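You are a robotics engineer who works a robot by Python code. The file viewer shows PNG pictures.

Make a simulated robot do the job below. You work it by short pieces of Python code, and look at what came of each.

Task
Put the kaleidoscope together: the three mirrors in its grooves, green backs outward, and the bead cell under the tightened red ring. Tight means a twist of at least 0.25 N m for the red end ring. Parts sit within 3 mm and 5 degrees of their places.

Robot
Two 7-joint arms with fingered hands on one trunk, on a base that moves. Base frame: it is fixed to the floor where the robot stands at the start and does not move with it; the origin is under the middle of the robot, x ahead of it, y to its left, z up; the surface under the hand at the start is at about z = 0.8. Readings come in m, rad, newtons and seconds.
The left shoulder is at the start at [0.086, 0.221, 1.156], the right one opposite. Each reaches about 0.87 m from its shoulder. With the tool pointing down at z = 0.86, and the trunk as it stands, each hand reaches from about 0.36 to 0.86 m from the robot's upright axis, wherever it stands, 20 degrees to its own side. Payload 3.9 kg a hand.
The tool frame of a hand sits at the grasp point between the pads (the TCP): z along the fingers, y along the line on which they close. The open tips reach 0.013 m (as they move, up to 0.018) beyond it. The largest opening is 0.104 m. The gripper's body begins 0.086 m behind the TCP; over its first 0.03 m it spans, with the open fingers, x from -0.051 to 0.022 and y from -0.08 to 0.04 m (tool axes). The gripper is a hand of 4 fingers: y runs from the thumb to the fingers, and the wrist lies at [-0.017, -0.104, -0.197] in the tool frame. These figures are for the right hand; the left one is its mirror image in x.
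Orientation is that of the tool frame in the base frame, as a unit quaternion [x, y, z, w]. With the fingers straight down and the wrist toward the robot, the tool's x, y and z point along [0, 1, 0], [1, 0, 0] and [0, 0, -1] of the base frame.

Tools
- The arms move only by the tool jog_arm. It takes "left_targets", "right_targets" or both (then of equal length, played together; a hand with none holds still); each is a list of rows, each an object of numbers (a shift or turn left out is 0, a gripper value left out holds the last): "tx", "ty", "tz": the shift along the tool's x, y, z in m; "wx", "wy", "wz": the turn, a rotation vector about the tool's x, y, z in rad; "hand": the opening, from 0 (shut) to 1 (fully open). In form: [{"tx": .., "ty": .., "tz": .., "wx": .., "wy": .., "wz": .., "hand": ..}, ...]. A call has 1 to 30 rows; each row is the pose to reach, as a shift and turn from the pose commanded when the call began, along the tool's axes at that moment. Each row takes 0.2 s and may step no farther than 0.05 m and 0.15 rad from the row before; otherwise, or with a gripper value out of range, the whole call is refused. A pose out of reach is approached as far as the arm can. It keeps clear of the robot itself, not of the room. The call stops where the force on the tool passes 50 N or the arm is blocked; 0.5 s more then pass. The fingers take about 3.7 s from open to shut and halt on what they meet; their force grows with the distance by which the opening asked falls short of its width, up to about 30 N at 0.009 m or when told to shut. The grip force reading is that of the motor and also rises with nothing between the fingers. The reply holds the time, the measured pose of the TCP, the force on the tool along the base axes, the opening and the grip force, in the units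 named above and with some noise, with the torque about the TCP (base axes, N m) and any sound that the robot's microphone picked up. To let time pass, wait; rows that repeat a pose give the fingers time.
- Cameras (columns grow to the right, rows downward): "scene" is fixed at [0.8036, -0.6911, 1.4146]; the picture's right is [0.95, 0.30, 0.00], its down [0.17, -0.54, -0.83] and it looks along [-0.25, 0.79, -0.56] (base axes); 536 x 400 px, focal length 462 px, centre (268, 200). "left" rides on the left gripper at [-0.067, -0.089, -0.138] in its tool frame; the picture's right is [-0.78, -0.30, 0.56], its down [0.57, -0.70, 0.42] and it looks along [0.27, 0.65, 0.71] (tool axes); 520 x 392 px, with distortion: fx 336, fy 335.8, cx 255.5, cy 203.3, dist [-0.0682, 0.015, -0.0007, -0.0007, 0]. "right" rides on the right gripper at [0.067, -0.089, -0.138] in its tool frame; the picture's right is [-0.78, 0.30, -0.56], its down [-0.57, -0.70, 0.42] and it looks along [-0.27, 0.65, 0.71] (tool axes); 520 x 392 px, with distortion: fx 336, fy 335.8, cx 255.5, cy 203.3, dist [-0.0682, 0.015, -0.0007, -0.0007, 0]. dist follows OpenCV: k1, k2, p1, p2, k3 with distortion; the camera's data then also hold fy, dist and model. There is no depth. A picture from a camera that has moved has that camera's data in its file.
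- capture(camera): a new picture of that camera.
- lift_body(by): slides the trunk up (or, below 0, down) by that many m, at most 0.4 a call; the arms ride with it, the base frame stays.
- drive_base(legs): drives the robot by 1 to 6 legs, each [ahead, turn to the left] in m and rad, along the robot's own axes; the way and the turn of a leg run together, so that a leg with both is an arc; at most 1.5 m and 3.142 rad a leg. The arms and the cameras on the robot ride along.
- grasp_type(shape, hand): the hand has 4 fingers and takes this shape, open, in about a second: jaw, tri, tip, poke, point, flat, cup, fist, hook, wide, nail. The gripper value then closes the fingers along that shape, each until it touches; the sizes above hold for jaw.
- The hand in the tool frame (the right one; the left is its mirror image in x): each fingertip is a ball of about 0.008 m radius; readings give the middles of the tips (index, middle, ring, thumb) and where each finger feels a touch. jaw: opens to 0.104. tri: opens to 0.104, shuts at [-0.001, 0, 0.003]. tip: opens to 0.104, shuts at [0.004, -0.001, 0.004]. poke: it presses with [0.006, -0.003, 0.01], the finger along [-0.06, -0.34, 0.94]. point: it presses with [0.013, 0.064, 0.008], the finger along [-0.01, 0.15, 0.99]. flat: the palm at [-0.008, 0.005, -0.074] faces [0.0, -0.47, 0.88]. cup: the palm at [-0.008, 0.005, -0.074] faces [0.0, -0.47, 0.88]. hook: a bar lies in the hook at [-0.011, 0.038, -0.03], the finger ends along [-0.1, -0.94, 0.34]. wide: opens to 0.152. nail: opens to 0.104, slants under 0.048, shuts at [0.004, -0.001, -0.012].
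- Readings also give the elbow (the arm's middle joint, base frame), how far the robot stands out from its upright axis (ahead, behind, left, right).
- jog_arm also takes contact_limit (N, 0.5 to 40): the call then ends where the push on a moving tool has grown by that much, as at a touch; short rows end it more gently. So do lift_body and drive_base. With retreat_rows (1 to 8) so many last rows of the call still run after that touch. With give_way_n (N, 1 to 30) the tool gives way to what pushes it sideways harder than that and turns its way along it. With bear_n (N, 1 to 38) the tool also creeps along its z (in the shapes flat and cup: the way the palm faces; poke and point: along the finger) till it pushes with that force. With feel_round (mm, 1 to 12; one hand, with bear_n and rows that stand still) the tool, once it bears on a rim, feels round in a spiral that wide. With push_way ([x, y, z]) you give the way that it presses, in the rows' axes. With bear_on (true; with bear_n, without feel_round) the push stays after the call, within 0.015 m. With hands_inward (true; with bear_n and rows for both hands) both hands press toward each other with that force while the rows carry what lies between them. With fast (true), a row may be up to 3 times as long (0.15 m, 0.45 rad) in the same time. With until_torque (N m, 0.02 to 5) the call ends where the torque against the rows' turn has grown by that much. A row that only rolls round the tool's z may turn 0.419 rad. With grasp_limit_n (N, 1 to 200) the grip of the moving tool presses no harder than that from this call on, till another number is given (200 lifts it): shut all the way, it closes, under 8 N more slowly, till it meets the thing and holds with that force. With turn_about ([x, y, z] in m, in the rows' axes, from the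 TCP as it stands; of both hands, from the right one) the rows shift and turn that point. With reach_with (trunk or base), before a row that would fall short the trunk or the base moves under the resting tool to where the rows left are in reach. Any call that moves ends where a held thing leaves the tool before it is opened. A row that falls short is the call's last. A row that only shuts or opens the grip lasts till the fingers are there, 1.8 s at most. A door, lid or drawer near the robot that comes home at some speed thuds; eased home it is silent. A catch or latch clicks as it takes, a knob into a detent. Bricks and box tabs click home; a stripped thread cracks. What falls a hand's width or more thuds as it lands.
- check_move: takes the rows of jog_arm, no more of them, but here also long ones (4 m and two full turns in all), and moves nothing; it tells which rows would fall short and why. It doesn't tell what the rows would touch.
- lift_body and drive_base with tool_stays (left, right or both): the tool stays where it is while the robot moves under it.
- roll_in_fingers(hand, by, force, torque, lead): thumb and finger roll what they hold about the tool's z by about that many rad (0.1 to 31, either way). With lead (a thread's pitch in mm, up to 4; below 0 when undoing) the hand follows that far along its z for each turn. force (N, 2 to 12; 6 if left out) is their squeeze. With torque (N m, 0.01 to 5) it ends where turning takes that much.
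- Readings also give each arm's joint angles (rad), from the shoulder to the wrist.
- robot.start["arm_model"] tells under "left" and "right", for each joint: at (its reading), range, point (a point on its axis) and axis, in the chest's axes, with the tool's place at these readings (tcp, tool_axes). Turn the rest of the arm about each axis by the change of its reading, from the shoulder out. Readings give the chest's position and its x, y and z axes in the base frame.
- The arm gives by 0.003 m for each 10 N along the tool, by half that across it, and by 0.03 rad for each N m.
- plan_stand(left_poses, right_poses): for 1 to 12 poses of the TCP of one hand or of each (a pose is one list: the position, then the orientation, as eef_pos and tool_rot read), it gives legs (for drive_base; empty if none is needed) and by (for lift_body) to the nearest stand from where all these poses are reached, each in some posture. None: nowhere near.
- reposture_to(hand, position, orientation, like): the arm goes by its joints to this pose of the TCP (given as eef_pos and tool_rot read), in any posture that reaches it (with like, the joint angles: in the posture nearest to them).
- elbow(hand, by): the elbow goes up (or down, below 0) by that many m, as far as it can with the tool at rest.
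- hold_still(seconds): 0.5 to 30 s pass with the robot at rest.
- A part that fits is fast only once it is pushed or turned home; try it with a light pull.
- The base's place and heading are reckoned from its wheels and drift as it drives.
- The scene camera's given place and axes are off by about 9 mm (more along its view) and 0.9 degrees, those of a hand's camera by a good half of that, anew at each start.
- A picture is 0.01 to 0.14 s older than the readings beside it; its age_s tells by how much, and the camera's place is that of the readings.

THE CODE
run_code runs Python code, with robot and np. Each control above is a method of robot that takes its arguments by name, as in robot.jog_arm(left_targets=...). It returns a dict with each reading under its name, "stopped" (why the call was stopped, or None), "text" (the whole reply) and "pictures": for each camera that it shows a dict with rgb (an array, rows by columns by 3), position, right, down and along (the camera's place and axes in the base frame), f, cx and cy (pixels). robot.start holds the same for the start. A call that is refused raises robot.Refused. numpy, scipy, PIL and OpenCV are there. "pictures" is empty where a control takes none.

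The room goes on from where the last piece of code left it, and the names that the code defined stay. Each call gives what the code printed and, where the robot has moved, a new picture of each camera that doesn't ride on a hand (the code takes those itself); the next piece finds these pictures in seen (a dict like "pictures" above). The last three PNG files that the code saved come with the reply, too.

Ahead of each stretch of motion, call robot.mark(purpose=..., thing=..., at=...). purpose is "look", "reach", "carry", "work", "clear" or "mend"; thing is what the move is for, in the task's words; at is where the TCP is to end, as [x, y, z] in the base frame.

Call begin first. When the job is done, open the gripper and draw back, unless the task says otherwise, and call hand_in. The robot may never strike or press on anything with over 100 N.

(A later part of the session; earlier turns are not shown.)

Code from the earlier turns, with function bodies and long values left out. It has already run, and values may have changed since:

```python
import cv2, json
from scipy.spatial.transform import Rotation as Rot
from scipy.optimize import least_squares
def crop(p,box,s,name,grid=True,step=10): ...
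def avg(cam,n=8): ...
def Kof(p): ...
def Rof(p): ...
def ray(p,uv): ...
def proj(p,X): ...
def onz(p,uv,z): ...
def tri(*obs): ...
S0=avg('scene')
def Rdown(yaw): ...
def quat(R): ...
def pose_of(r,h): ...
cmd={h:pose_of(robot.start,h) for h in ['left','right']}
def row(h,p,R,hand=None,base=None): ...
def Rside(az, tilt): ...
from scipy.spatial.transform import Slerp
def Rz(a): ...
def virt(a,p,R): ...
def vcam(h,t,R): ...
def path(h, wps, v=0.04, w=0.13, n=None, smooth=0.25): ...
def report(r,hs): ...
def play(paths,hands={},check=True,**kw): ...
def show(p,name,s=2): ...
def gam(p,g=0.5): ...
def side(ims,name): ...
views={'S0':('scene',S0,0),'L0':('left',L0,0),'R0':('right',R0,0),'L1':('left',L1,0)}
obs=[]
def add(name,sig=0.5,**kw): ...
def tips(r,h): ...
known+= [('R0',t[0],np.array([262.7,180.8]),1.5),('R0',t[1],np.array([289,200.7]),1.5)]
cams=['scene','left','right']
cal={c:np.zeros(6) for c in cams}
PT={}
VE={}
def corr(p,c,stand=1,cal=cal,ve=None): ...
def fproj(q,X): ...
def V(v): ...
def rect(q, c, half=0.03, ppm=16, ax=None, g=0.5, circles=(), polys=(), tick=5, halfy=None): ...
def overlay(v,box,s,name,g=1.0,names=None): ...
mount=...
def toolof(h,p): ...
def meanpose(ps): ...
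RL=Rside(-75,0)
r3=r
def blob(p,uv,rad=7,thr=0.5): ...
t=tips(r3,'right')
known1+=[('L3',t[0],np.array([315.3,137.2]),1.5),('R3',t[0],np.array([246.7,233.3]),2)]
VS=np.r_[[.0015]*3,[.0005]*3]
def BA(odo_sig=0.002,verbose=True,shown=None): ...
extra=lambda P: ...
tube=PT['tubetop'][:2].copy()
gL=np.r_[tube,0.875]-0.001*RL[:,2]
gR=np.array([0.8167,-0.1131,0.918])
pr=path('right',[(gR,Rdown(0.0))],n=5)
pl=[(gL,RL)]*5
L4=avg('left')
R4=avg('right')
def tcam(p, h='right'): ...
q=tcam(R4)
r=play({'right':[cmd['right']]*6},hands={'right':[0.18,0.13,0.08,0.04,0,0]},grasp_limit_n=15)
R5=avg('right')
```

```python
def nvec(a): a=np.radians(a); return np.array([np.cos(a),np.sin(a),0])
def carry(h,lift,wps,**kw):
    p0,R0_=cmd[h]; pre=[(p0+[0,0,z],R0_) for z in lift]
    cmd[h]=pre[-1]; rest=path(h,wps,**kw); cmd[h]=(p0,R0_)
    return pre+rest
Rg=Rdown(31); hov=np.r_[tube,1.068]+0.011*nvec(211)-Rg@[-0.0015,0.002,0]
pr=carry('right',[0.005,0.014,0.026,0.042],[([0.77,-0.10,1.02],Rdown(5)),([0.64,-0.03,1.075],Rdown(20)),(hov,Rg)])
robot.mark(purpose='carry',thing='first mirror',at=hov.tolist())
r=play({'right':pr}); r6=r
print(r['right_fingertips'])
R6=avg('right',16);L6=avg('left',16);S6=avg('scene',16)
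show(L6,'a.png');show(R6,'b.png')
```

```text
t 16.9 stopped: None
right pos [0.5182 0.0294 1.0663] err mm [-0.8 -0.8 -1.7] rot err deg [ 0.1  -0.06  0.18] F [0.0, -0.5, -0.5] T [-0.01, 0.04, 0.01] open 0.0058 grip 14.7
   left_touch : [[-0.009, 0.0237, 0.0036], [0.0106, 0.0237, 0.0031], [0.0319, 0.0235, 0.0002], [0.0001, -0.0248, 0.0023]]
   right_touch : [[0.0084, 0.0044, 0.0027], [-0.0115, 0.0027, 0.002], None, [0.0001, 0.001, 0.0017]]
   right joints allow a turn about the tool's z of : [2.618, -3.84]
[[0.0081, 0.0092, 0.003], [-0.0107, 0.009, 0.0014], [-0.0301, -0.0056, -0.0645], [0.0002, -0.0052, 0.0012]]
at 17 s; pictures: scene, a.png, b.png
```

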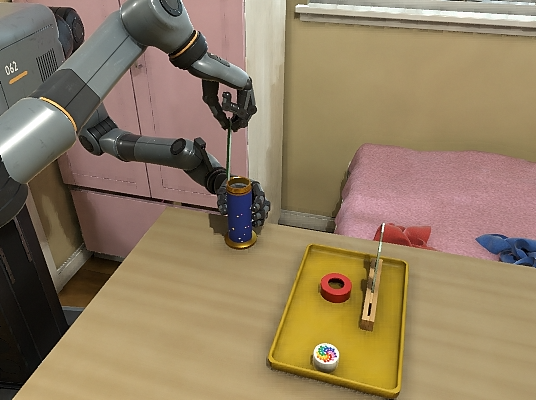

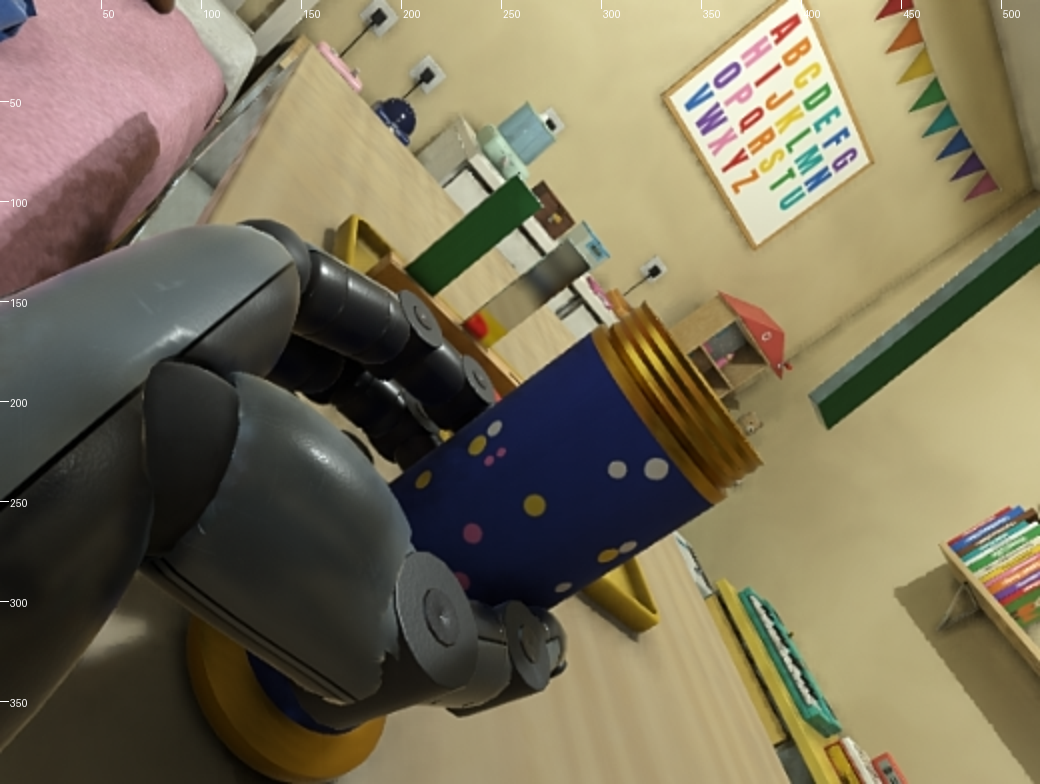

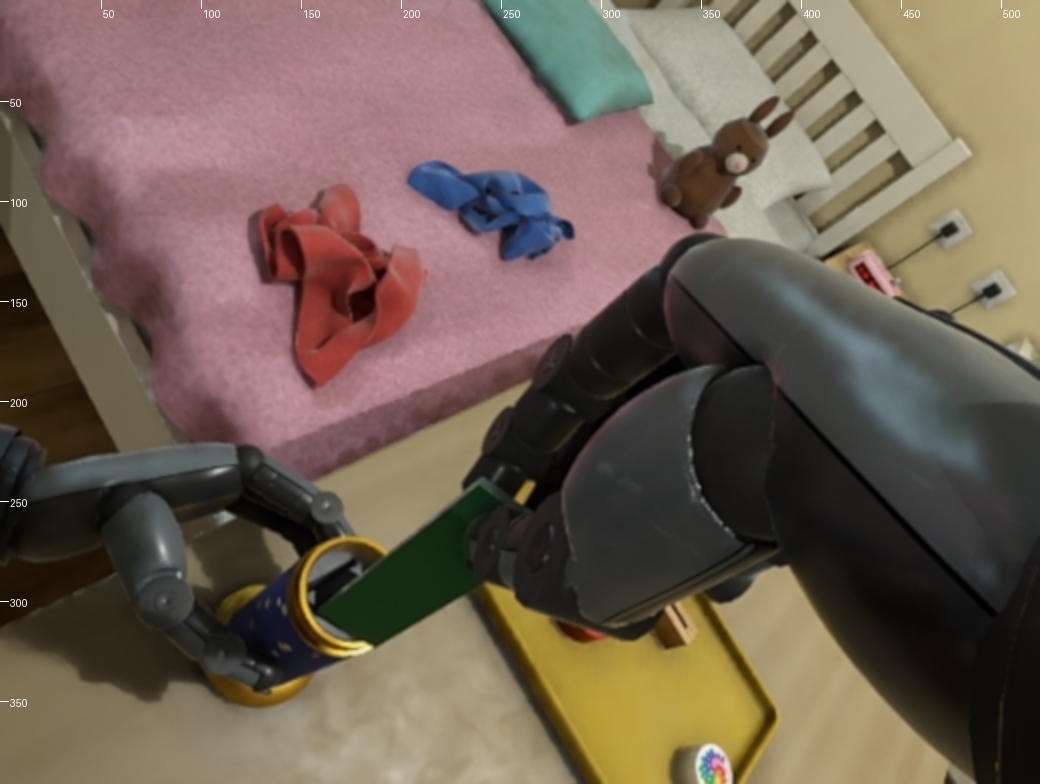

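```python
crop(gam(L6,.8),(285,95,520,265),5,'a.png');crop(gam(R6,.55),(135,230,270,340),8,'b.png');crop(gam(S6,.8),(205,105,270,200),10,'c.png')
qL=corr(L6,'left');qR=corr(R6,'right')
for n,uv in dict(s0=(328,234),s1=(309,234),s2=(267,252),s3=(236,266),s5=(211,239)).items(): print(n,blob(L6,uv,9),fproj(qL,PT[n]))
print(fproj(qL,[PT[n] for n in ['M1L','M1R','M2L','M2R','lock']]))
```

```text
s0 [327.6894 233.9609] [[328.716  232.8142]]
s1 [308.2332 234.3179] [[309.5124 233.2296]]
s2 [266.8678 252.1292] [[268.4654 250.9543]]
s3 [235.8648 266.2255] [[237.68   264.9052]]
s5 [211.2125 239.5487] [[213.0463 238.707 ]]
[[258.3741  86.4935]
 [271.2859 102.7754]
 [284.0639 118.6354]
 [295.4589 133.0582]
 [279.0391 109.3222]]
at 17 s; pictures: a.png, b.png, c.png
```

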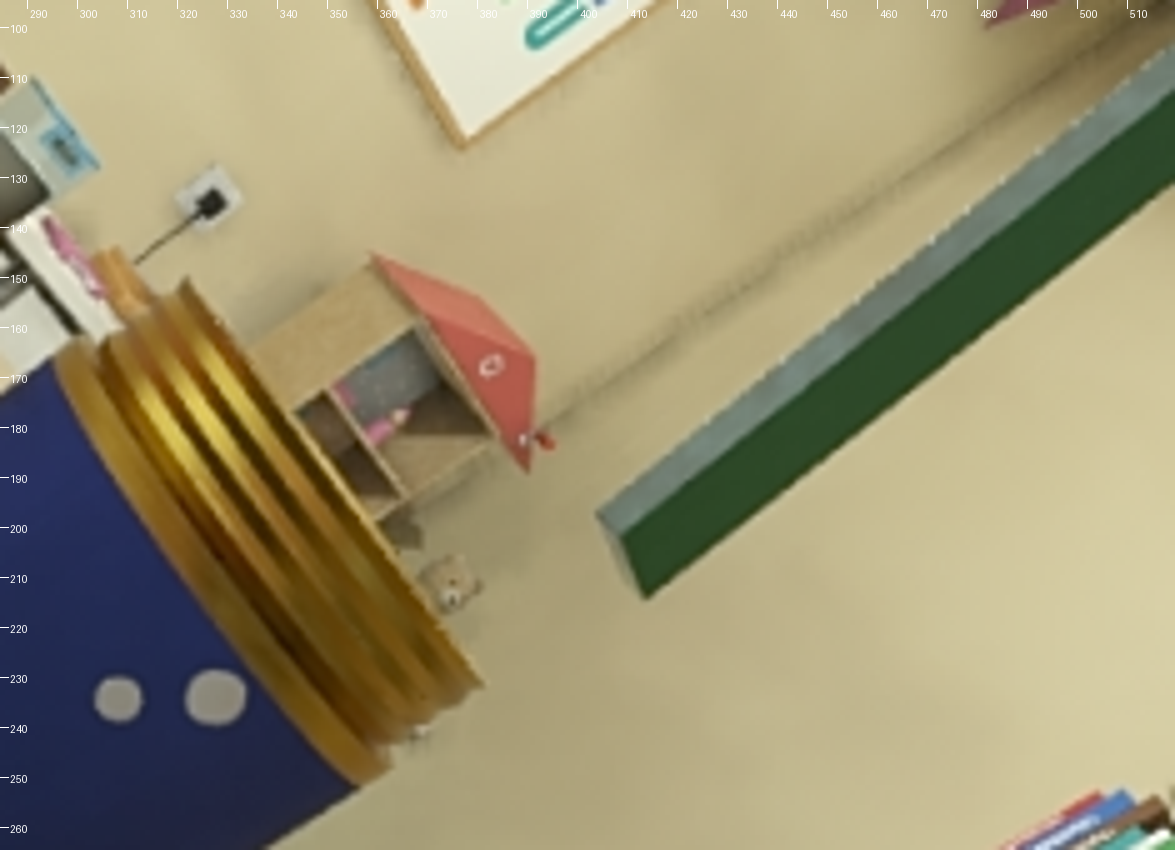

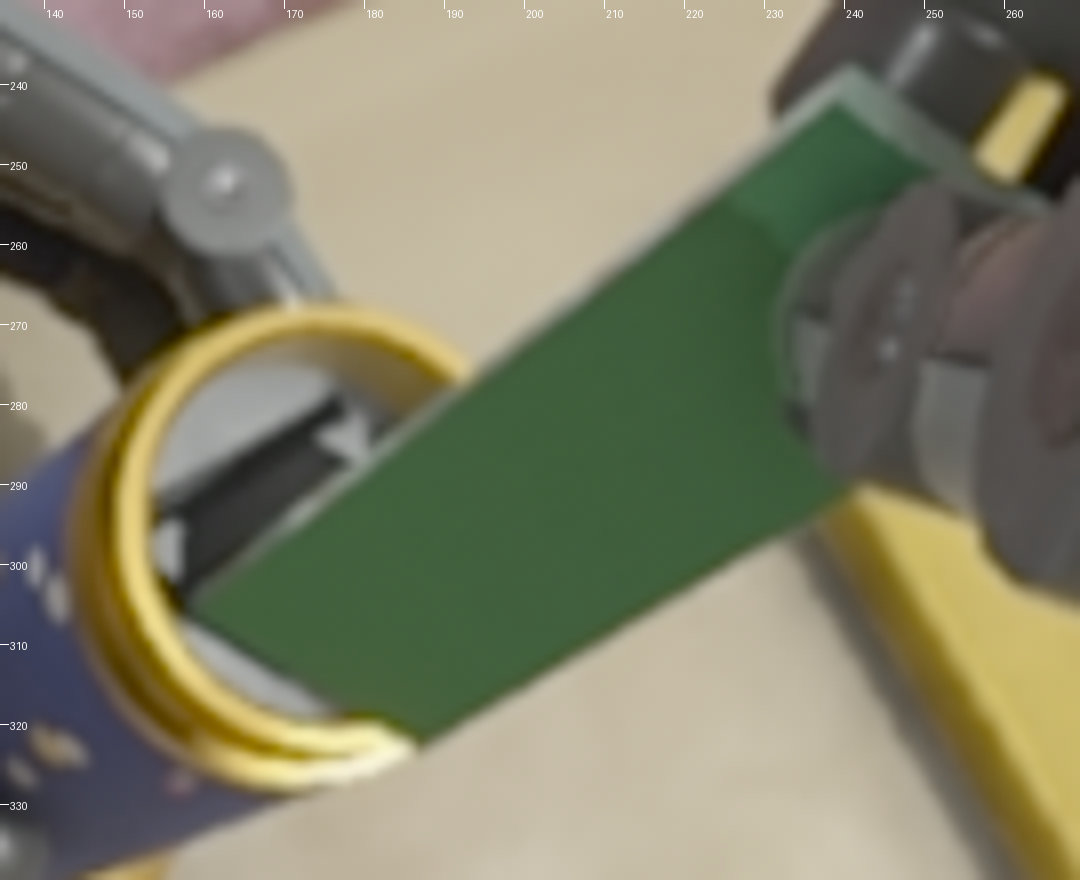

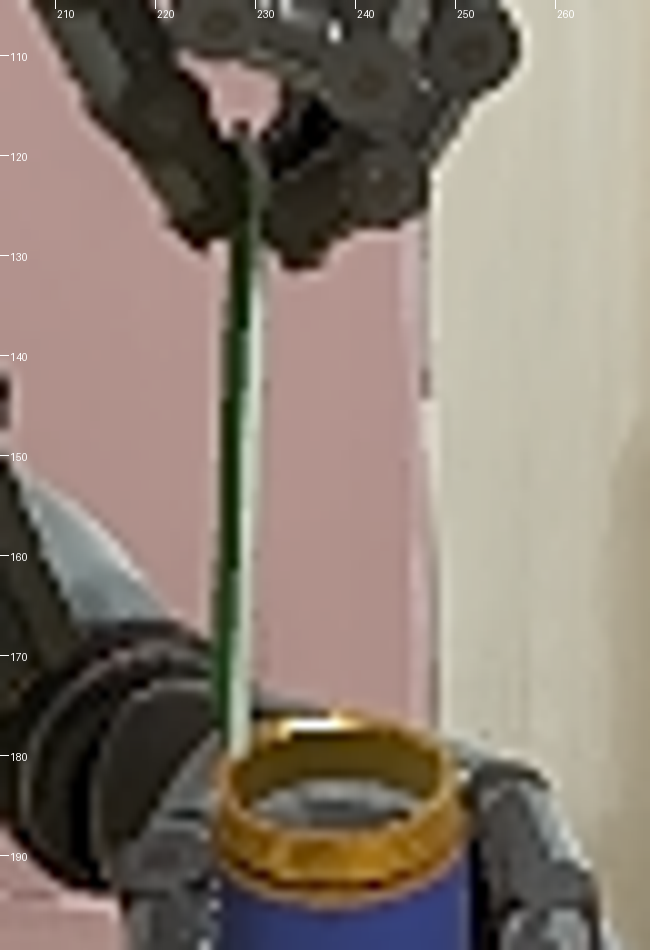

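```python
from scipy import ndimage as ni
def sample(img,pts):
    if img.ndim==2: return ni.map_coordinates(img,[pts[...,1],pts[...,0]],order=1,mode='nearest')
    return np.stack([ni.map_coordinates(img[...,k],[pts[...,1],pts[...,0]],order=1,mode='nearest') for k in range(3)],-1)
def snap(img,uv,nrm,rng=2.0):
    s=np.arange(-rng-1.5,rng+1.51,0.1)
    pr_=sample(img,uv[:,None,:]+s[None,:,None]*nrm[:,None,:])
    g=ni.gaussian_filter1d(pr_,6,axis=1,order=1,mode='nearest'); g=np.abs(g) if g.ndim==2 else np.linalg.norm(g,axis=-1)
    g[:,np.abs(s)>rng]=0; k=g.argmax(1)
    ok=np.abs(s[k])<rng-0.15
    return (uv+s[k][:,None]*nrm),ok,g.max(1)*10
def edge(p,a,b,rng=1.5,n=16):
    a=np.array(a,float);b=np.array(b,float); uv=a+(b-a)*np.linspace(0,1,n)[:,None]; d=(b-a)/np.linalg.norm(b-a)
    P_,ok,g=snap(p['rgb'],uv,np.tile([-d[1],d[0]],(n,1)),rng); return P_[ok]
def linedist(q,A,B,pts):
    uv=fproj(q,A+(B-A)*np.linspace(-.1,1.1,13)[:,None])
    k=np.clip(np.argmin(np.linalg.norm(pts[:,None]-(uv[:-1]+uv[1:])[None]/2,axis=2),1),0,11)
    d=uv[k+1]-uv[k]; d/=np.linalg.norm(d,axis=1)[:,None]; e=pts-uv[k]
    return e[:,0]*d[:,1]-e[:,1]*d[:,0]
def backz(q,uv,z):
    K,d=Kof(q); n=cv2.undistortPoints(np.array(uv,float)[:,None],K,d)[:,0]
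    v=np.c_[n,np.ones(len(n))]@np.array([q['right'],q['down'],q['along']]); return q['position']+v*((z-q['position'][2])/v[:,2])[:,None]
def rimfit(q,c,r,angs,rng=1.6):
    a=np.radians(angs);U=np.c_[np.cos(a),np.sin(a),0*a]; uv=fproj(q,c+r*U); nr=fproj(q,c+(r+.0001)*U)-uv; nr/=np.linalg.norm(nr,axis=1)[:,None]
    P_,ok,g=snap(q['rgb'],uv,nr,rng); X=backz(q,P_[ok],c[2])
    s=least_squares(lambda x:np.linalg.norm(X[:,:2]-x[:2],axis=1)-x[2],np.r_[c[:2],r],loss='soft_l1',f_scale=.0002)
    return s.x,np.std(s.fun)*1000,ok.sum()
# did the tube move when gripped? (scene camera spots)
for uv in [(238,216),(233,228),(246,227),(239,238)]: print(blob(S0,uv,3),blob(S6,uv,3))
views['L6']=('left',L6,1);views['R6']=('right',R6,1)
for n,uv in dict(s0=(328,234),s1=(309,234),s2=(267,252),s3=(236,266),s5=(211,239)).items(): add(n,.3,L6=blob(L6,uv,9))
add('plug',.5,L6=(326.6,135.3))
add('s0',.5,R6=(141.3,304.2));add('s1',.5,R6=(138.8,300.2))
add('cell',.5,R6=blob(R6,(353,384),1)*0+[353.5,384]) if False else None
add('postC',.5,L1=(349.8,287.3),L2=(364.3,156.8),R6=(178.1,284.8))
for v in ['L1','L2','R6']:
    for r_ in [.0205,.0237]:
        x=np.r_[PT['tubetop'][:2],r_]
        for it in range(3): x,sd,k=rimfit(V(v),np.r_[x[:2],PT['tubetop'][2]],x[2],np.arange(0,360,6) if v!='R6' else np.arange(35,230,5),2 if it==0 else 1.5)
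        print(v,x,sd,k)
BA(shown=['tubetop','postA','postC','s0'])
side([rect(V(v),PT['tubetop'],ppm=9,g=.8,circles=[.0205,.0237]) for v in ['L1','R6']],'a.png')
```

```text
[238.0361 216.0612] [237.1531 215.8975]
[233.5187 228.4996] [232.8674 228.3998]
[245.7107 226.9617] [245.4658 226.8948]
[239.6704 238.3694] [239.0375 238.2018]
L1 [0.5315 0.0354 0.021 ] 0.35221641074260274 56
L1 [0.5318 0.0353 0.0235] 0.1708144806526554 57
L2 [0.5317 0.0356 0.0212] 0.30818172699516755 59
L2 [0.5306 0.0365 0.0224] 0.3958352363828633 47
R6 [0.5319 0.0356 0.0214] 0.17960444045324925 39
R6 [0.5319 0.0357 0.0236] 0.19120394578296762 34
cost 29.18214587194137
scene [0.38 0.79 0.42] [ 6.1 -3.7  6.2] sd [0.12 0.16 0.12] [2.2 1.7 2. ]
left [-0.2   0.39  0.2 ] [4.9 1.4 0.8] sd [0.08 0.08 0.12] [0.6 0.5 1. ]
right [ 0.26 -0.2   0.17] [ 5.6  4.5 -7.6] sd [0.1  0.14 0.11] [0.8 0.7 1. ]
odo [-0.   -0.   -0.14] [0.3 0.7 0. ] sd [0.01 0.01 0.09] [0.6 1.1 0.1]
L0 [0.01 0.04 0.03] [ 0.1  0.  -0.1]
R0 [0.03 0.04 0.05] [ 0.4 -0.3 -0. ]
L1 [ 0.01  0.01 -0.01] [ 0.3  0.1 -0.2]
L2 [-0.02 -0.06 -0.01] [-0.3 -0.   0.3]
R2 [ 0.   -0.04  0.01] [-0.2 -0.   0. ]
L3 [ 0.01 -0.03  0.  ] [-0.3  0.2 -0.3]
R3 [-0.   -0.02 -0.04] [-0.2  0.2 -0.1]
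R4 [-0. -0. -0.] [-0.  0. -0.]
L6 [-0.01  0.07  0.  ] [ 0.2 -0.3  0.4]
R6 [-0.02  0.01 -0.02] [ 0.1  0.1 -0. ]
tubetop [0.5308 0.0356 0.9429] [0.7 0.5 0.6]
postA [0.532  0.021  0.9286] [0.9 0.8 1.5]
postC [0.5444 0.0426 0.9277] [0.9 0.6 1.3]
s0 [0.5082 0.0435 0.9251] [0.7 0.5 0.6]
res L3 M3bL [-0.5  0.9]
res S0 tip [1.1 0.5]
res R0 tip [1.  0.4]
at 17 s; pictures: a.png
```

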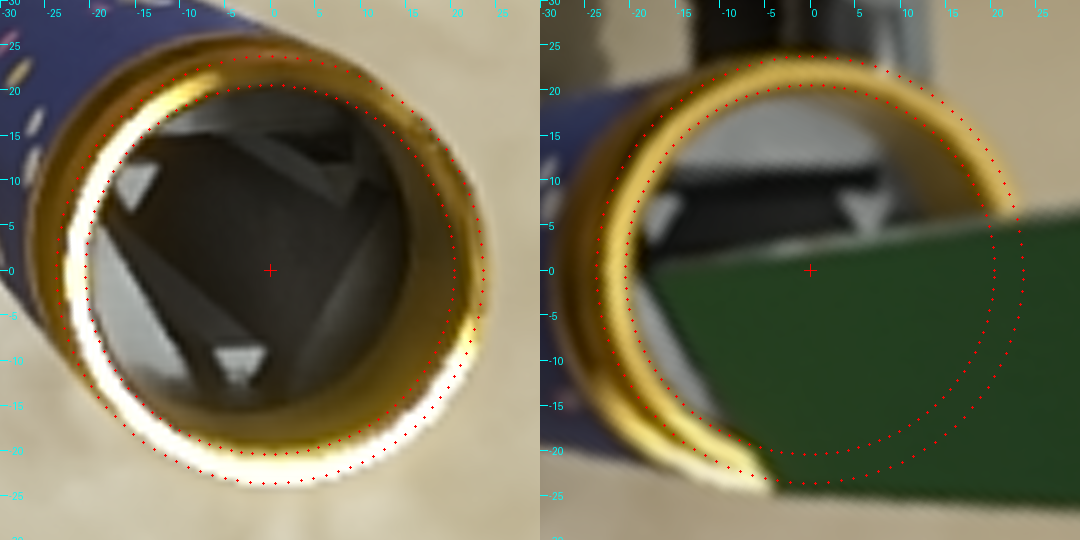

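```python
def shift(A,B,box):
    a=A['rgb'][box[1]:box[3],box[0]:box[2]].mean(2).astype(np.float32);b=B['rgb'][box[1]:box[3],box[0]:box[2]].mean(2).astype(np.float32)
    W=np.eye(2,3,dtype=np.float32); cc,W=cv2.findTransformECC(a,b,W,cv2.MOTION_TRANSLATION,(3,100,1e-6),None,3); return W[:,2],cc
print('scene shift bg',shift(S0,S6,(440,130,535,280)),'tube',shift(S0,S6,(229,210,252,245)))
obs[:]=[o for o in obs if not(o[1]=='tubetop' and o[0] in('L1','L2'))]
for v in ['L1','L2','R6']:
    x=np.r_[0.5318,0.0355,.021]
    for it in range(3): x,sd,k=rimfit(V(v),np.r_[x[:2],.9429],x[2],np.arange(0,360,6) if v!='R6' else np.arange(35,230,5),1.5)
    add('tubetop',.35,**{v:fproj(V(v),np.r_[x[:2],.9429])[0]})
BA(shown=['tubetop','tubebase','postA','postC','s0','s2','s5'])
def slotpolys(th,wo=.0129,wi=.009):
    out=[]
    for k in range(3):
        n=nvec(th+120*k);t=nvec(th+120*k+90); out.append([n*wo+t*.0135,n*wo-t*.0135,n*wi-t*.0135,n*wi+t*.0135])
    return out
c=PT['tubetop']-[0,0,.014]
side([rect(V(v),c,half=.022,ppm=14,g=.5,polys=slotpolys(90.3)) for v in ['L1','R6']],'a.png')
# mirror fit. mirror frame: x across, y normal (tool-like), z down the length; origin at bottom centre
MW,MT=0.027,0.003
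def mpt(x,sx,sy,sz,L): return x[:3]+Rot.from_rotvec(x[3:6]).as_matrix()@Rm0@np.array([sx*MW/2,sy*MT/2,-sz*L])
def fitmirror(E,x0,L=None,prior=None):
    def res(x):
        l=L or x[6]
        o=[linedist(q,mpt(x,*a,l),mpt(x,*b,l),pts)/s for q,a,b,pts,s in E]
        o.append((x-x0)/(prior if prior is not None else np.r_[[.01]*3,[.1]*3,.01]))
        return o
    s=least_squares(lambda x:np.concatenate(res(x)),x0,x_scale=.001,loss='soft_l1')
    print('edge mean res px',[round(float(np.mean(o)*e[4]),2) for o,e in zip(res(s.x),E)])
    return s.x,Rot.from_rotvec(s.x[3:6]).as_matrix()@Rm0
qL=V('L6');qR=V('R6');qS=corr(S6,'scene')
E=[(qL,(1,1,0),(1,1,1),edge(L6,(407,194.5),(516,104.5)),.3),(qL,(1,-1,0),(1,-1,1),edge(L6,(411,200),(517,113.7)),.3),(qL,(-1,-1,0),(-1,-1,1),edge(L6,(416,212.7),(517,133)),.3),
   (qL,(1,-1,0),(-1,-1,0),edge(L6,(409.3,204),(412.8,212),n=6),.3),
   (qR,(1,-1,0),(1,-1,1),edge(R6,(163,302.5),(236,244.5)),.4),(qR,(-1,-1,0),(-1,-1,1),edge(R6,(190,321.5),(231,296.7)),.4),
   (qR,(1,-1,1),(-1,-1,1),edge(R6,(241,243.5),(249,249.5),n=6),.4),(qR,(1,1,0),(1,1,1),edge(R6,(231,245.2),(239,238.8),n=6),.6),
   (qR,(1,-1,0),(-1,-1,0),edge(R6,(182,319.6),(185,321.6),n=4),.6)]
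Rm0=Rdown(31)
x,Rm=fitmirror(E,np.r_[cmd['right'][0]-[0,0,.107],0,0,0,.112])
print(x,np.degrees(x[3:6]))
tp,tR=toolof('right',R6); print('in tool',tR.T@(x[:3]-tp),np.degrees(Rot.from_matrix(tR.T@Rm).as_rotvec()))
print(fproj(qS,[mpt(x,-1,0,0,x[6]),mpt(x,-1,0,1,x[6])]))
```

```text
scene shift bg (array([-0.0524, -0.0183], dtype=float32), 0.9983963584933958) tube (array([-0.5766,  0.0052], dtype=float32), 0.9698499189877533)
cost 29.4747439629146
scene [0.37 0.81 0.4 ] [ 5.9 -3.9  6.3] sd [0.12 0.16 0.12] [2.2 1.7 2. ]
left [-0.2   0.36  0.19] [5.2 1.3 0.8] sd [0.08 0.08 0.12] [0.6 0.5 1. ]
right [ 0.27 -0.18  0.17] [ 5.4  4.5 -7.6] sd [0.1  0.14 0.11] [0.8 0.7 1. ]
odo [-0.   -0.   -0.15] [0.2 0.9 0. ] sd [0.01 0.01 0.09] [0.6 1.1 0.1]
L0 [0.02 0.04 0.03] [ 0.2  0.  -0.1]
R0 [0.03 0.05 0.06] [ 0.4 -0.3 -0.1]
L1 [ 0.01 -0.   -0.02] [ 0.3  0.1 -0.2]
L2 [-0.03 -0.07 -0.01] [-0.3 -0.1  0.2]
R2 [ 0.   -0.04  0.01] [-0.2  0.   0.1]
L3 [ 0.01 -0.03 -0.  ] [-0.3  0.2 -0.3]
R3 [-0.   -0.01 -0.04] [-0.1  0.2 -0.1]
R4 [-0.  0. -0.] [ 0.  0. -0.]
L6 [-0.01  0.07 -0.  ] [ 0.3 -0.3  0.4]
R6 [-0.01 -0.   -0.02] [-0.   0.1 -0. ]
tubetop [0.5313 0.0356 0.9431] [0.7 0.5 0.6]
tubebase [0.5311 0.0357 0.805 ] [0.8 0.6 2. ]
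postA [0.5318 0.0212 0.9291] [0.9 0.8 1.5]
postC [0.5441 0.0428 0.9283] [0.9 0.6 1.3]
s0 [0.5081 0.0435 0.9253] [0.7 0.5 0.6]
s2 [0.512  0.0506 0.8997] [0.7 0.5 0.7]
s5 [0.5307 0.0604 0.8776] [0.8 0.5 0.7]
res L1 tubebase [-0.8 -0.9]
res L3 M3bL [-0.6  0.9]
res L3 tubetop [-0.4 -1. ]
res S0 tip [1.1 0.5]
res R0 tip [1.1 0.5]
edge mean res px [-0.5, 0.28, -0.04, -0.02, -0.32, 0.21, 0.0, -0.04, 0.83]
[ 0.5134  0.0248  0.9587 -0.0573  0.0666 -0.0327  0.1158] [-3.2837  3.8161 -1.8707]
in tool [-0.0026 -0.0081  0.1088] [ 5.123  -0.9344  1.9891]
[[228.0374 179.8413]
 [230.4936 122.6693]]
at 17 s; pictures: a.png
```

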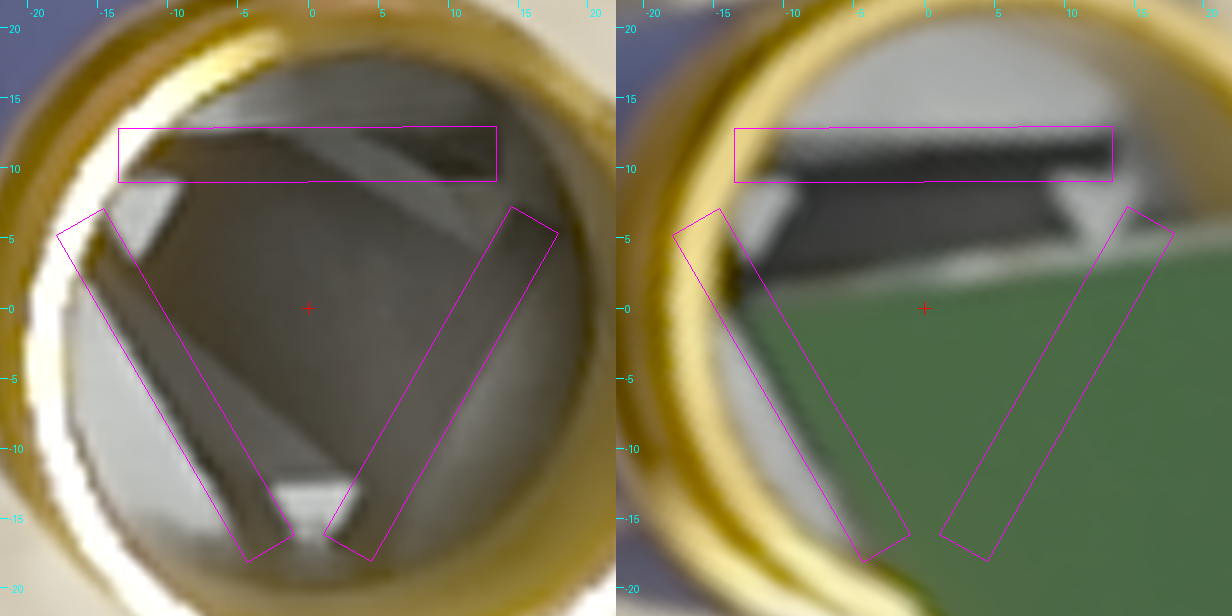

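```python
def mpt(x,sx,sy,sz): return x[:3]+Rot.from_rotvec(x[3:6]).as_matrix()@Rm0@np.array([sx*x[7]/2,sy*x[8]/2,-sz*x[6]])
def fitmirror(E,x0,prior,more=None):
    def res(x):
        o=[linedist(q,mpt(x,*a),mpt(x,*b),pts)/s for q,a,b,pts,s in E]
        o.append((x-x0)/prior)
        if more: o.append(more(x))
        return o
    s=least_squares(lambda x:np.concatenate(res(x)),x0,x_scale=.001,loss='soft_l1')
    print('edge mean res px',[round(float(np.mean(o)*e[4]),2) for o,e in zip(res(s.x),E)])
    print('fit',s.x[:3],np.degrees(s.x[3:6]).round(2),s.x[6:]*1000)
    return s.x,Rot.from_rotvec(s.x[3:6]).as_matrix()@Rm0
x,Rm=fitmirror(E[:-1],np.r_[x[:7],.027,.003],np.r_[[.01]*3,[.1]*3,.01,.0003,.0005])
DIM=x[6:].copy()
TH=90.3; TC=PT['tubetop'].copy(); ZI=TC[2]-0.014; RS=0.01095
def place(b,Rm,bt,Rt):
    # tool pose that takes the held thing from (b,Rm) to (bt,Rt)
    D=Rt@Rm.T; return bt+D@(cmd['right'][0]-b),D@cmd['right'][1]
def slot(a,z): return np.r_[TC[:2],z]+RS*nvec(a)
Rt=Rdown(TH+120-180)
w1=place(x[:3],Rm,slot(TH+120,TC[2]+0.006),Rt);w2=place(x[:3],Rm,slot(TH+120,ZI+0.003),Rt)
print(w1[0],w2[0])
pr=path('right',[w1],n=3)+[(w1[0]+(w2[0]-w1[0])*f,w2[1]) for f in [.2,.5,.8,1]]
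robot.mark(purpose='carry',thing='first mirror',at=w2[0].tolist())
r=play({'right':pr},contact_limit=3)
R7=avg('right',16);L7=avg('left',16)
crop(gam(L7,.8),(285,95,520,265),5,'a.png');crop(gam(R7,.55),(135,230,270,340),8,'b.png')
```

```text
edge mean res px [0.04, 0.01, -0.01, -0.0, -0.08, 0.04, 0.0, 0.13]
fit [0.5136 0.0244 0.9588] [-3.58  3.54 -2.42] [115.719   26.371    2.7079]
[0.5205 0.0291 1.0586] [0.5205 0.0291 1.0416]
t 18.6 stopped: None
right pos [0.52   0.0299 1.0419] err mm [-0.5  0.8  0.3] rot err deg [-0.2  -0.05 -0.01] F [-0.4, -0.5, -0.6] T [0.01, 0.02, 0.0] open 0.0058 grip 14.8
   left_touch : [[-0.009, 0.0235, 0.0036], [0.0113, 0.0238, 0.002], [0.0321, 0.0237, -0.0005], [0.0003, -0.0252, 0.0019]]
   right_touch : [[0.0073, 0.0041, 0.0029], [-0.0111, 0.003, 0.0016], None, [-0.0002, 0.0008, 0.0027]]
   right joints allow a turn about the tool's z of : [1.92, -3.84]
at 19 s; pictures: scene, a.png, b.png
```

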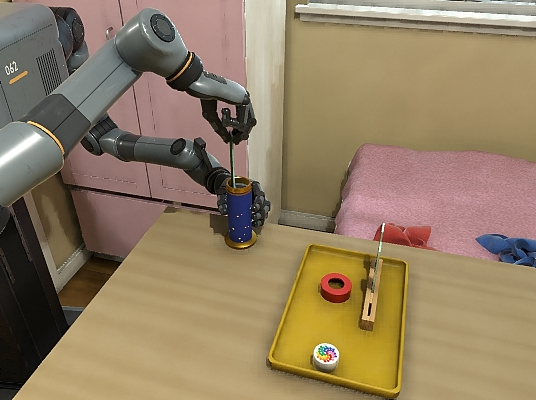

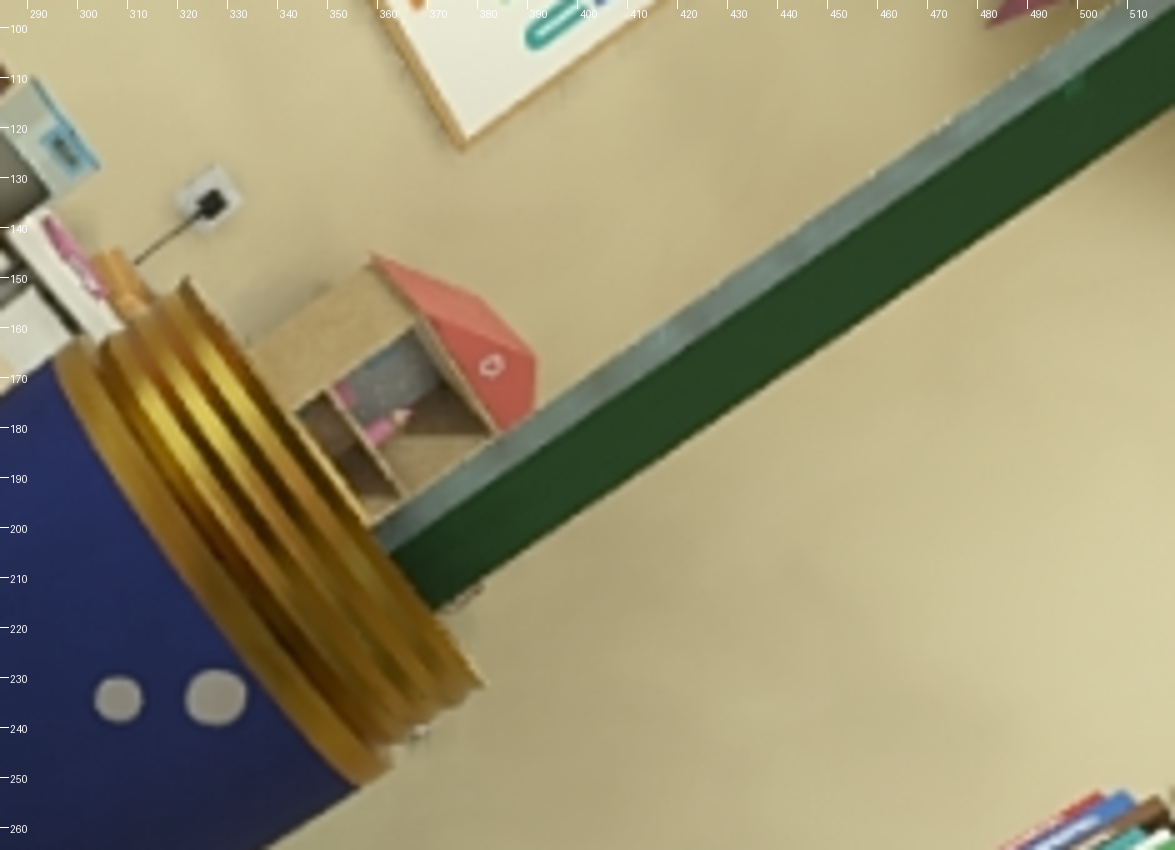

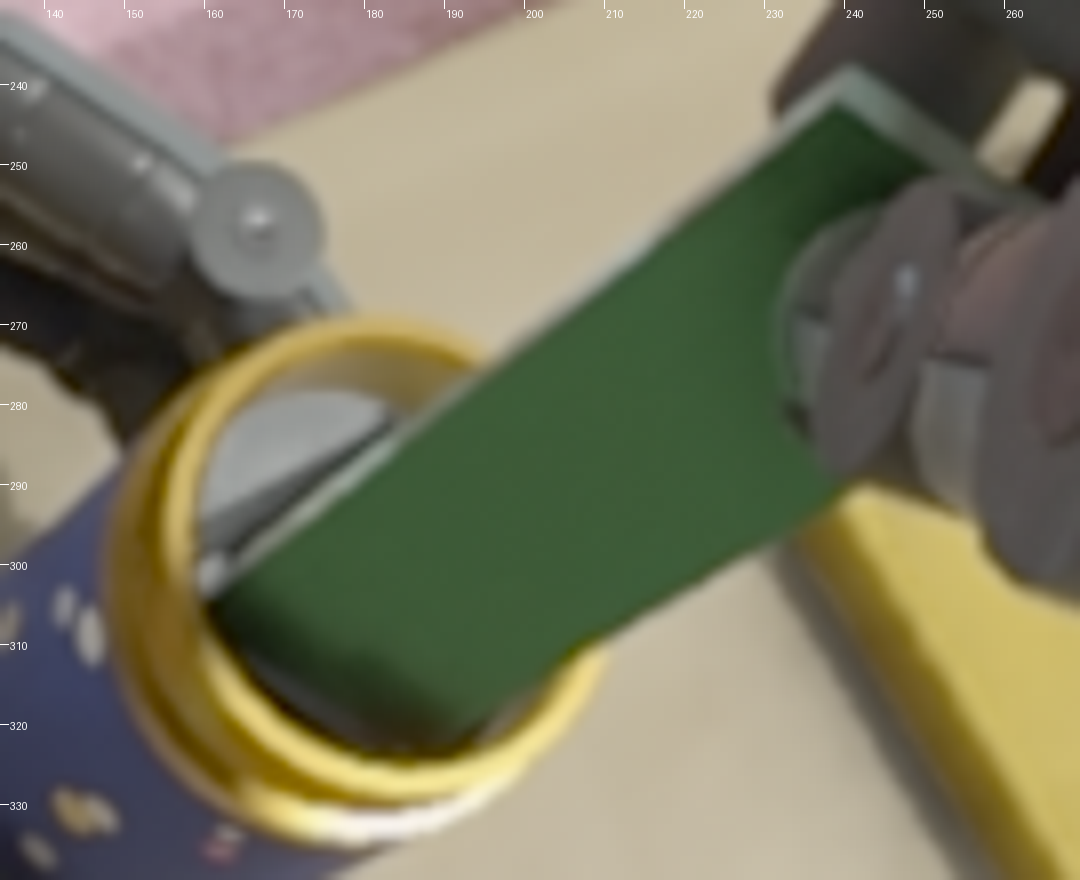

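```python
def rays(q,uv):
    K,d=Kof(q); n=cv2.undistortPoints(np.array(uv,float)[:,None],K,d)[:,0]
    return np.c_[n,np.ones(len(n))]@np.array([q['right'],q['down'],q['along']])
def lateral(q,uv,c):
    v=rays(q,uv); h=v[:,:2]/np.linalg.norm(v[:,:2],axis=1)[:,None]; d=c[:2]-q['position'][:2]
    s=(h@d)/np.linalg.norm(v[:,:2],axis=1)
    return (h[:,0]*d[1]-h[:,1]*d[0])*1000,q['position'][2]+s*v[:,2]
QL=V('L6')
def withimg(q,p): q=dict(q);q['rgb']=p['rgb'];return q
for a,b in [((204,236.5),(293,169)),((282,298.5),(353,254.3))]:
    pts=edge(L7,a,b,3,12); l,z=lateral(QL,pts,TC); print(l.round(2),z.round(3))
def register(p,angs):
    q=corr(p,'right'); x=np.r_[TC[:2],.0212]
    for it in range(4): x,sd,k=rimfit(q,np.r_[x[:2],TC[2]],x[2],angs,1.8 if it<2 else 1.4)
    print('rim in right cam',(x[:2]-TC[:2])*1000,x[2],sd,k)
    q['position']=q['position']-np.r_[x[:2]-TC[:2],0]; return q
def autoedge(q,x,a,b,f0,f1,rng=2,n=16):
    A,B=mpt(x,*a),mpt(x,*b); f=np.linspace(f0,f1,n)[:,None]
    uv=fproj(q,A+(B-A)*f); d=fproj(q,A+(B-A)*(f+.01))-uv; d/=np.linalg.norm(d,axis=1)[:,None]
    P_,ok,g=snap(q['rgb'],uv,np.c_[-d[:,1],d[:,0]],rng); ok&=(uv[:,0]<515)&(uv[:,1]>4)&(uv[:,0]>4)&(uv[:,1]<387)
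    return P_[ok]
qR=register(R7,np.arange(60,300,5)); qL=withimg(QL,L7)
Rm0=Rt; x0=np.r_[slot(TH+120,ZI+0.003),0,0,0,DIM]
E7=[(qL,(1,1,0),(1,1,1),edge(L7,(395,174.7),(505,97.5)),.3),(qL,(1,-1,0),(1,-1,1),edge(L7,(367,202.3),(512,100)),.3),(qL,(-1,-1,0),(-1,-1,1),edge(L7,(383,209),(516,117.7)),.3)]+[(qR,)+e[1:] for e in E[4:8]]
x7,Rm7=fitmirror(E7,x0,np.r_[.003,.003,.0007,[.02]*3,1e-5,1e-5,1e-5])
def offs(x,a):
    d=x[:3]-slot(a,ZI); print('offset outward %.2f  along %.2f  height %.2f'%(d@nvec(a)*1000,d@nvec(a+90)*1000,d[2]*1000))
offs(x7,TH+120)
rect(qR,np.r_[TC[:2],ZI],half=.025,ppm=16,g=.45,polys=slotpolys(TH)).save('a.png')
```

```text
[-25.28 -25.25 -24.96 -25.15 -25.   -24.92 -24.99 -25.06 -25.08 -24.96] [0.869 0.875 0.88  0.891 0.902 0.907 0.912 0.917 0.922 0.927]
[25.07 24.98 24.99 25.05 25.11 25.1  24.99 24.97 25.05 25.04 25.07] [0.886 0.89  0.894 0.897 0.901 0.909 0.912 0.916 0.92  0.923 0.927]
rim in right cam [-0.2414 -0.7341] 0.02113795289697929 0.16182819187602818 48
edge mean res px [0.02, 0.01, -0.01, -0.11, 0.06, 0.03, 0.12]
fit [0.5216 0.0299 0.9328] [-0.23  0.2  -0.07] [115.7191  26.3705   2.7077]
offset outward 0.36  along -0.00  height 3.65
at 19 s; pictures: a.png
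```

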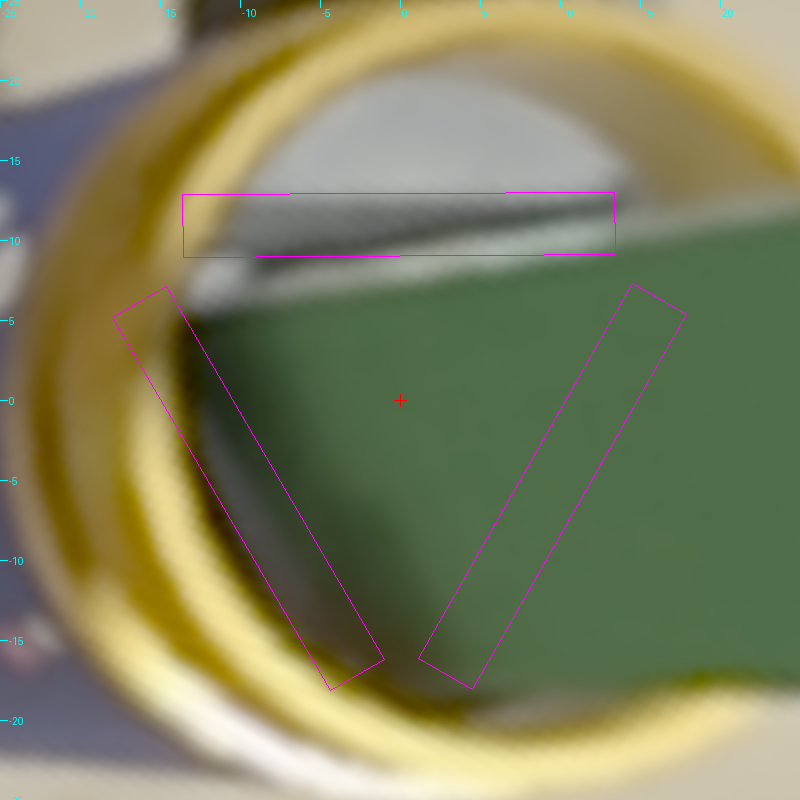

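```python
def insert(x,Rm_,a,Rt,zend=0.9565,lim=2.5):
    p,R=place(x[:3],Rm_,slot(a,x[2]),Rt)
    dz=[0.0008,0.002,0.0032,0.0044,0.0056,0.007,0.009,0.012,0.016]
    tot=p[2]-zend
    dz+=list(np.linspace(0.016,tot-0.002,int(np.ceil((tot-0.018)/0.005))+1)[1:])+[tot]
    return [(p-[0,0,d],R) for d in dz]
pr=insert(x7,Rm7,TH+120,Rt)
robot.mark(purpose='carry',thing='first mirror',at=pr[-1][0].tolist())
r=play({'right':pr},contact_limit=2.5)
R8=avg('right');L8=avg('left')
crop(gam(L8,.7),(285,75,520,285),4,'a.png');crop(gam(R8,.55),(150,190,330,360),5,'b.png')
```

```text
t 23.9 stopped: None
right pos [0.5211 0.0278 0.9572] err mm [ 0.7 -1.   0.7] rot err deg [ 0.15  0.49 -0.05] F [0.2, 0.1, 0.0] T [0.02, 0.01, 0.01] open 0.0051 grip 14.7
   left_touch : [[-0.009, 0.0245, 0.0045], [0.0111, 0.0242, 0.0028], [0.0318, 0.0243, -0.0004], [0.0002, -0.0251, 0.0015]]
   right_touch : [[0.0081, 0.0035, 0.0035], [-0.0109, 0.0035, 0.0014], None, [0.0, 0.0011, 0.0019]]
   right joints allow a turn about the tool's z of : [1.745, -4.014]
at 24 s; pictures: scene, a.png, b.png
```

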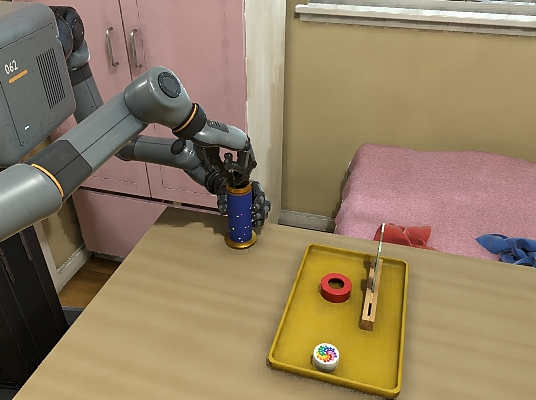

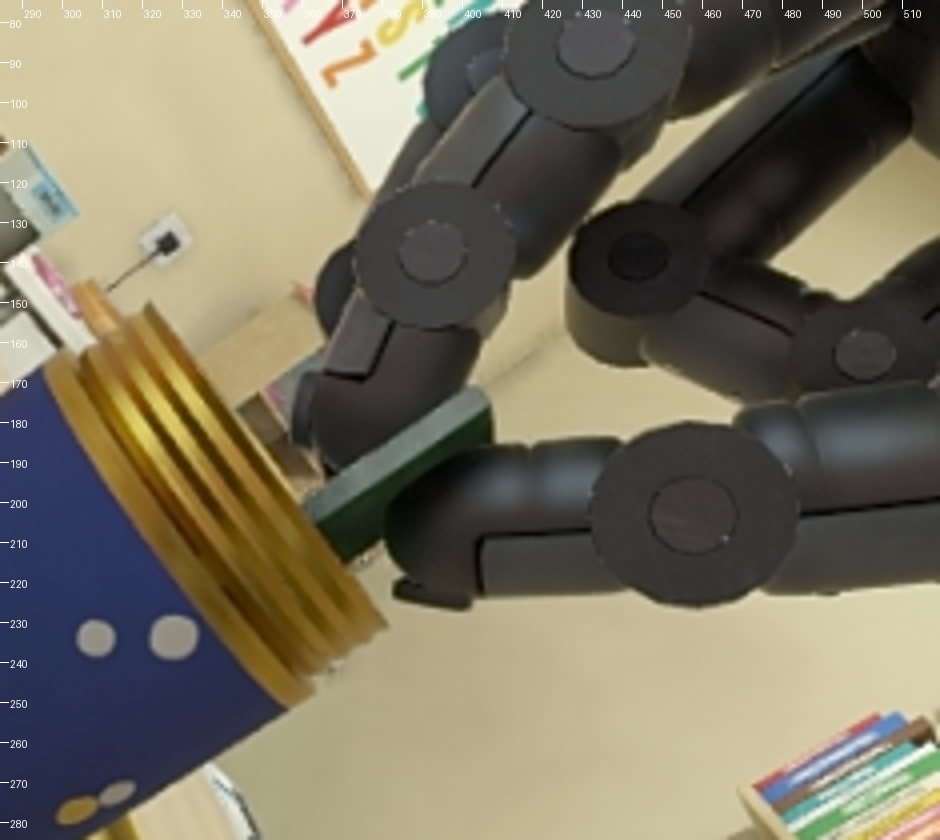

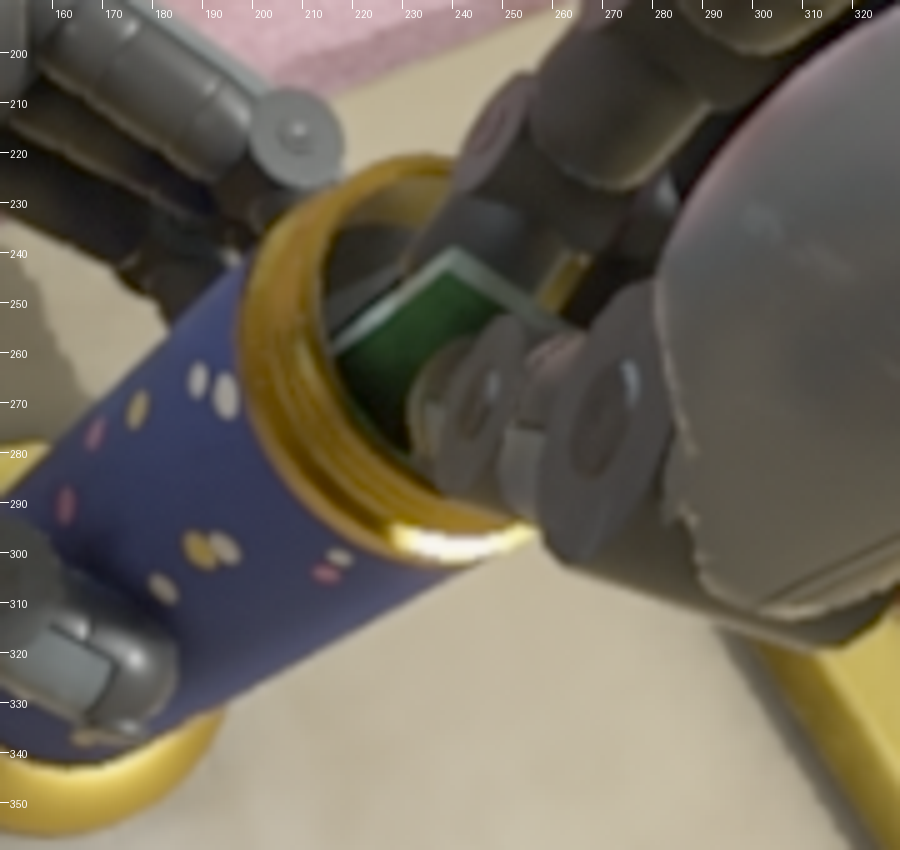

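```python
p,R=cmd['right']
up=p+[0.012,-0.003,0.05]
robot.mark(purpose='clear',thing='first mirror',at=up.tolist())
Ru=Rdown(22)
sl=Slerp([0,1],Rot.from_matrix([R,Ru]))
pr=[(p,R),(p+[0,0,.0005],R),(p+[0,0,.002],R),(p+[0,0,.008],R),(p+[.002,0,.022],sl(.3).as_matrix()),(p+[.007,-.002,.04],sl(.75).as_matrix()),(up,Ru)]
r=play({'right':pr},hands={'right':[.12,.14,.16,.2,.24,.24,.24]})
print(r['text'][-600:])
R9=avg('right',12);L9=avg('left')
crop(gam(L9,.7),(285,75,520,285),3,'a.png');crop(gam(R9,.55),(100,220,280,392),5,'b.png')
rect(corr(R9,'right'),np.r_[TC[:2],ZI],half=.025,ppm=16,g=.5,polys=slotpolys(TH)).save('c.png')
```

```text
t 26.6 stopped: None
right pos [0.5313 0.0256 1.0071] err mm [-1.1 -0.2  0.6] rot err deg [0.   0.   0.02] F [-0.2, 0.1, -0.8] T [0.03, 0.03, 0.03] open 0.025 grip 0.0
   left_touch : [[-0.0088, 0.0242, 0.0035], [0.0111, 0.0233, 0.0033], [0.0319, 0.0242, 0.0002], [-0.0001, -0.026, 0.0015]]
   right joints allow a turn about the tool's z of : [2.443, -4.014]
25
right_grasp_force: 0.0
right_shape: tri
right_fingertips: [[0.0089, 0.0198, 0.0036], [-0.0104, 0.0204, 0.0043], [-0.0299, -0.0063, -0.0538], [0.0, -0.0208, 0.0027]]
right_joint angles: [1.012, 1.061, -0.873, 2.3, 0.913, -1.497, 1.171]
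right_elbow: [0.3673, -0.3594, 1.1148]
right joints allow a turn about the tool's z of: [2.443, -4.014]
trunk travel left (down, up): [-0.601, 0.339]
robot x, y, heading: [-0.0005, 0.0005, 0.196]
stands out: [0.592, 0.241, 0.338, 0.496]
chest position: [0.0006, -0.0009, 1.1481]
chest axes: [[0.9803, 0.1974, -0.0002], [-0.1974, 0.9803, 0.0], [0.0002, 0.0, 1.0]]
at 27 s; pictures: scene, a.png, b.png, c.png
```

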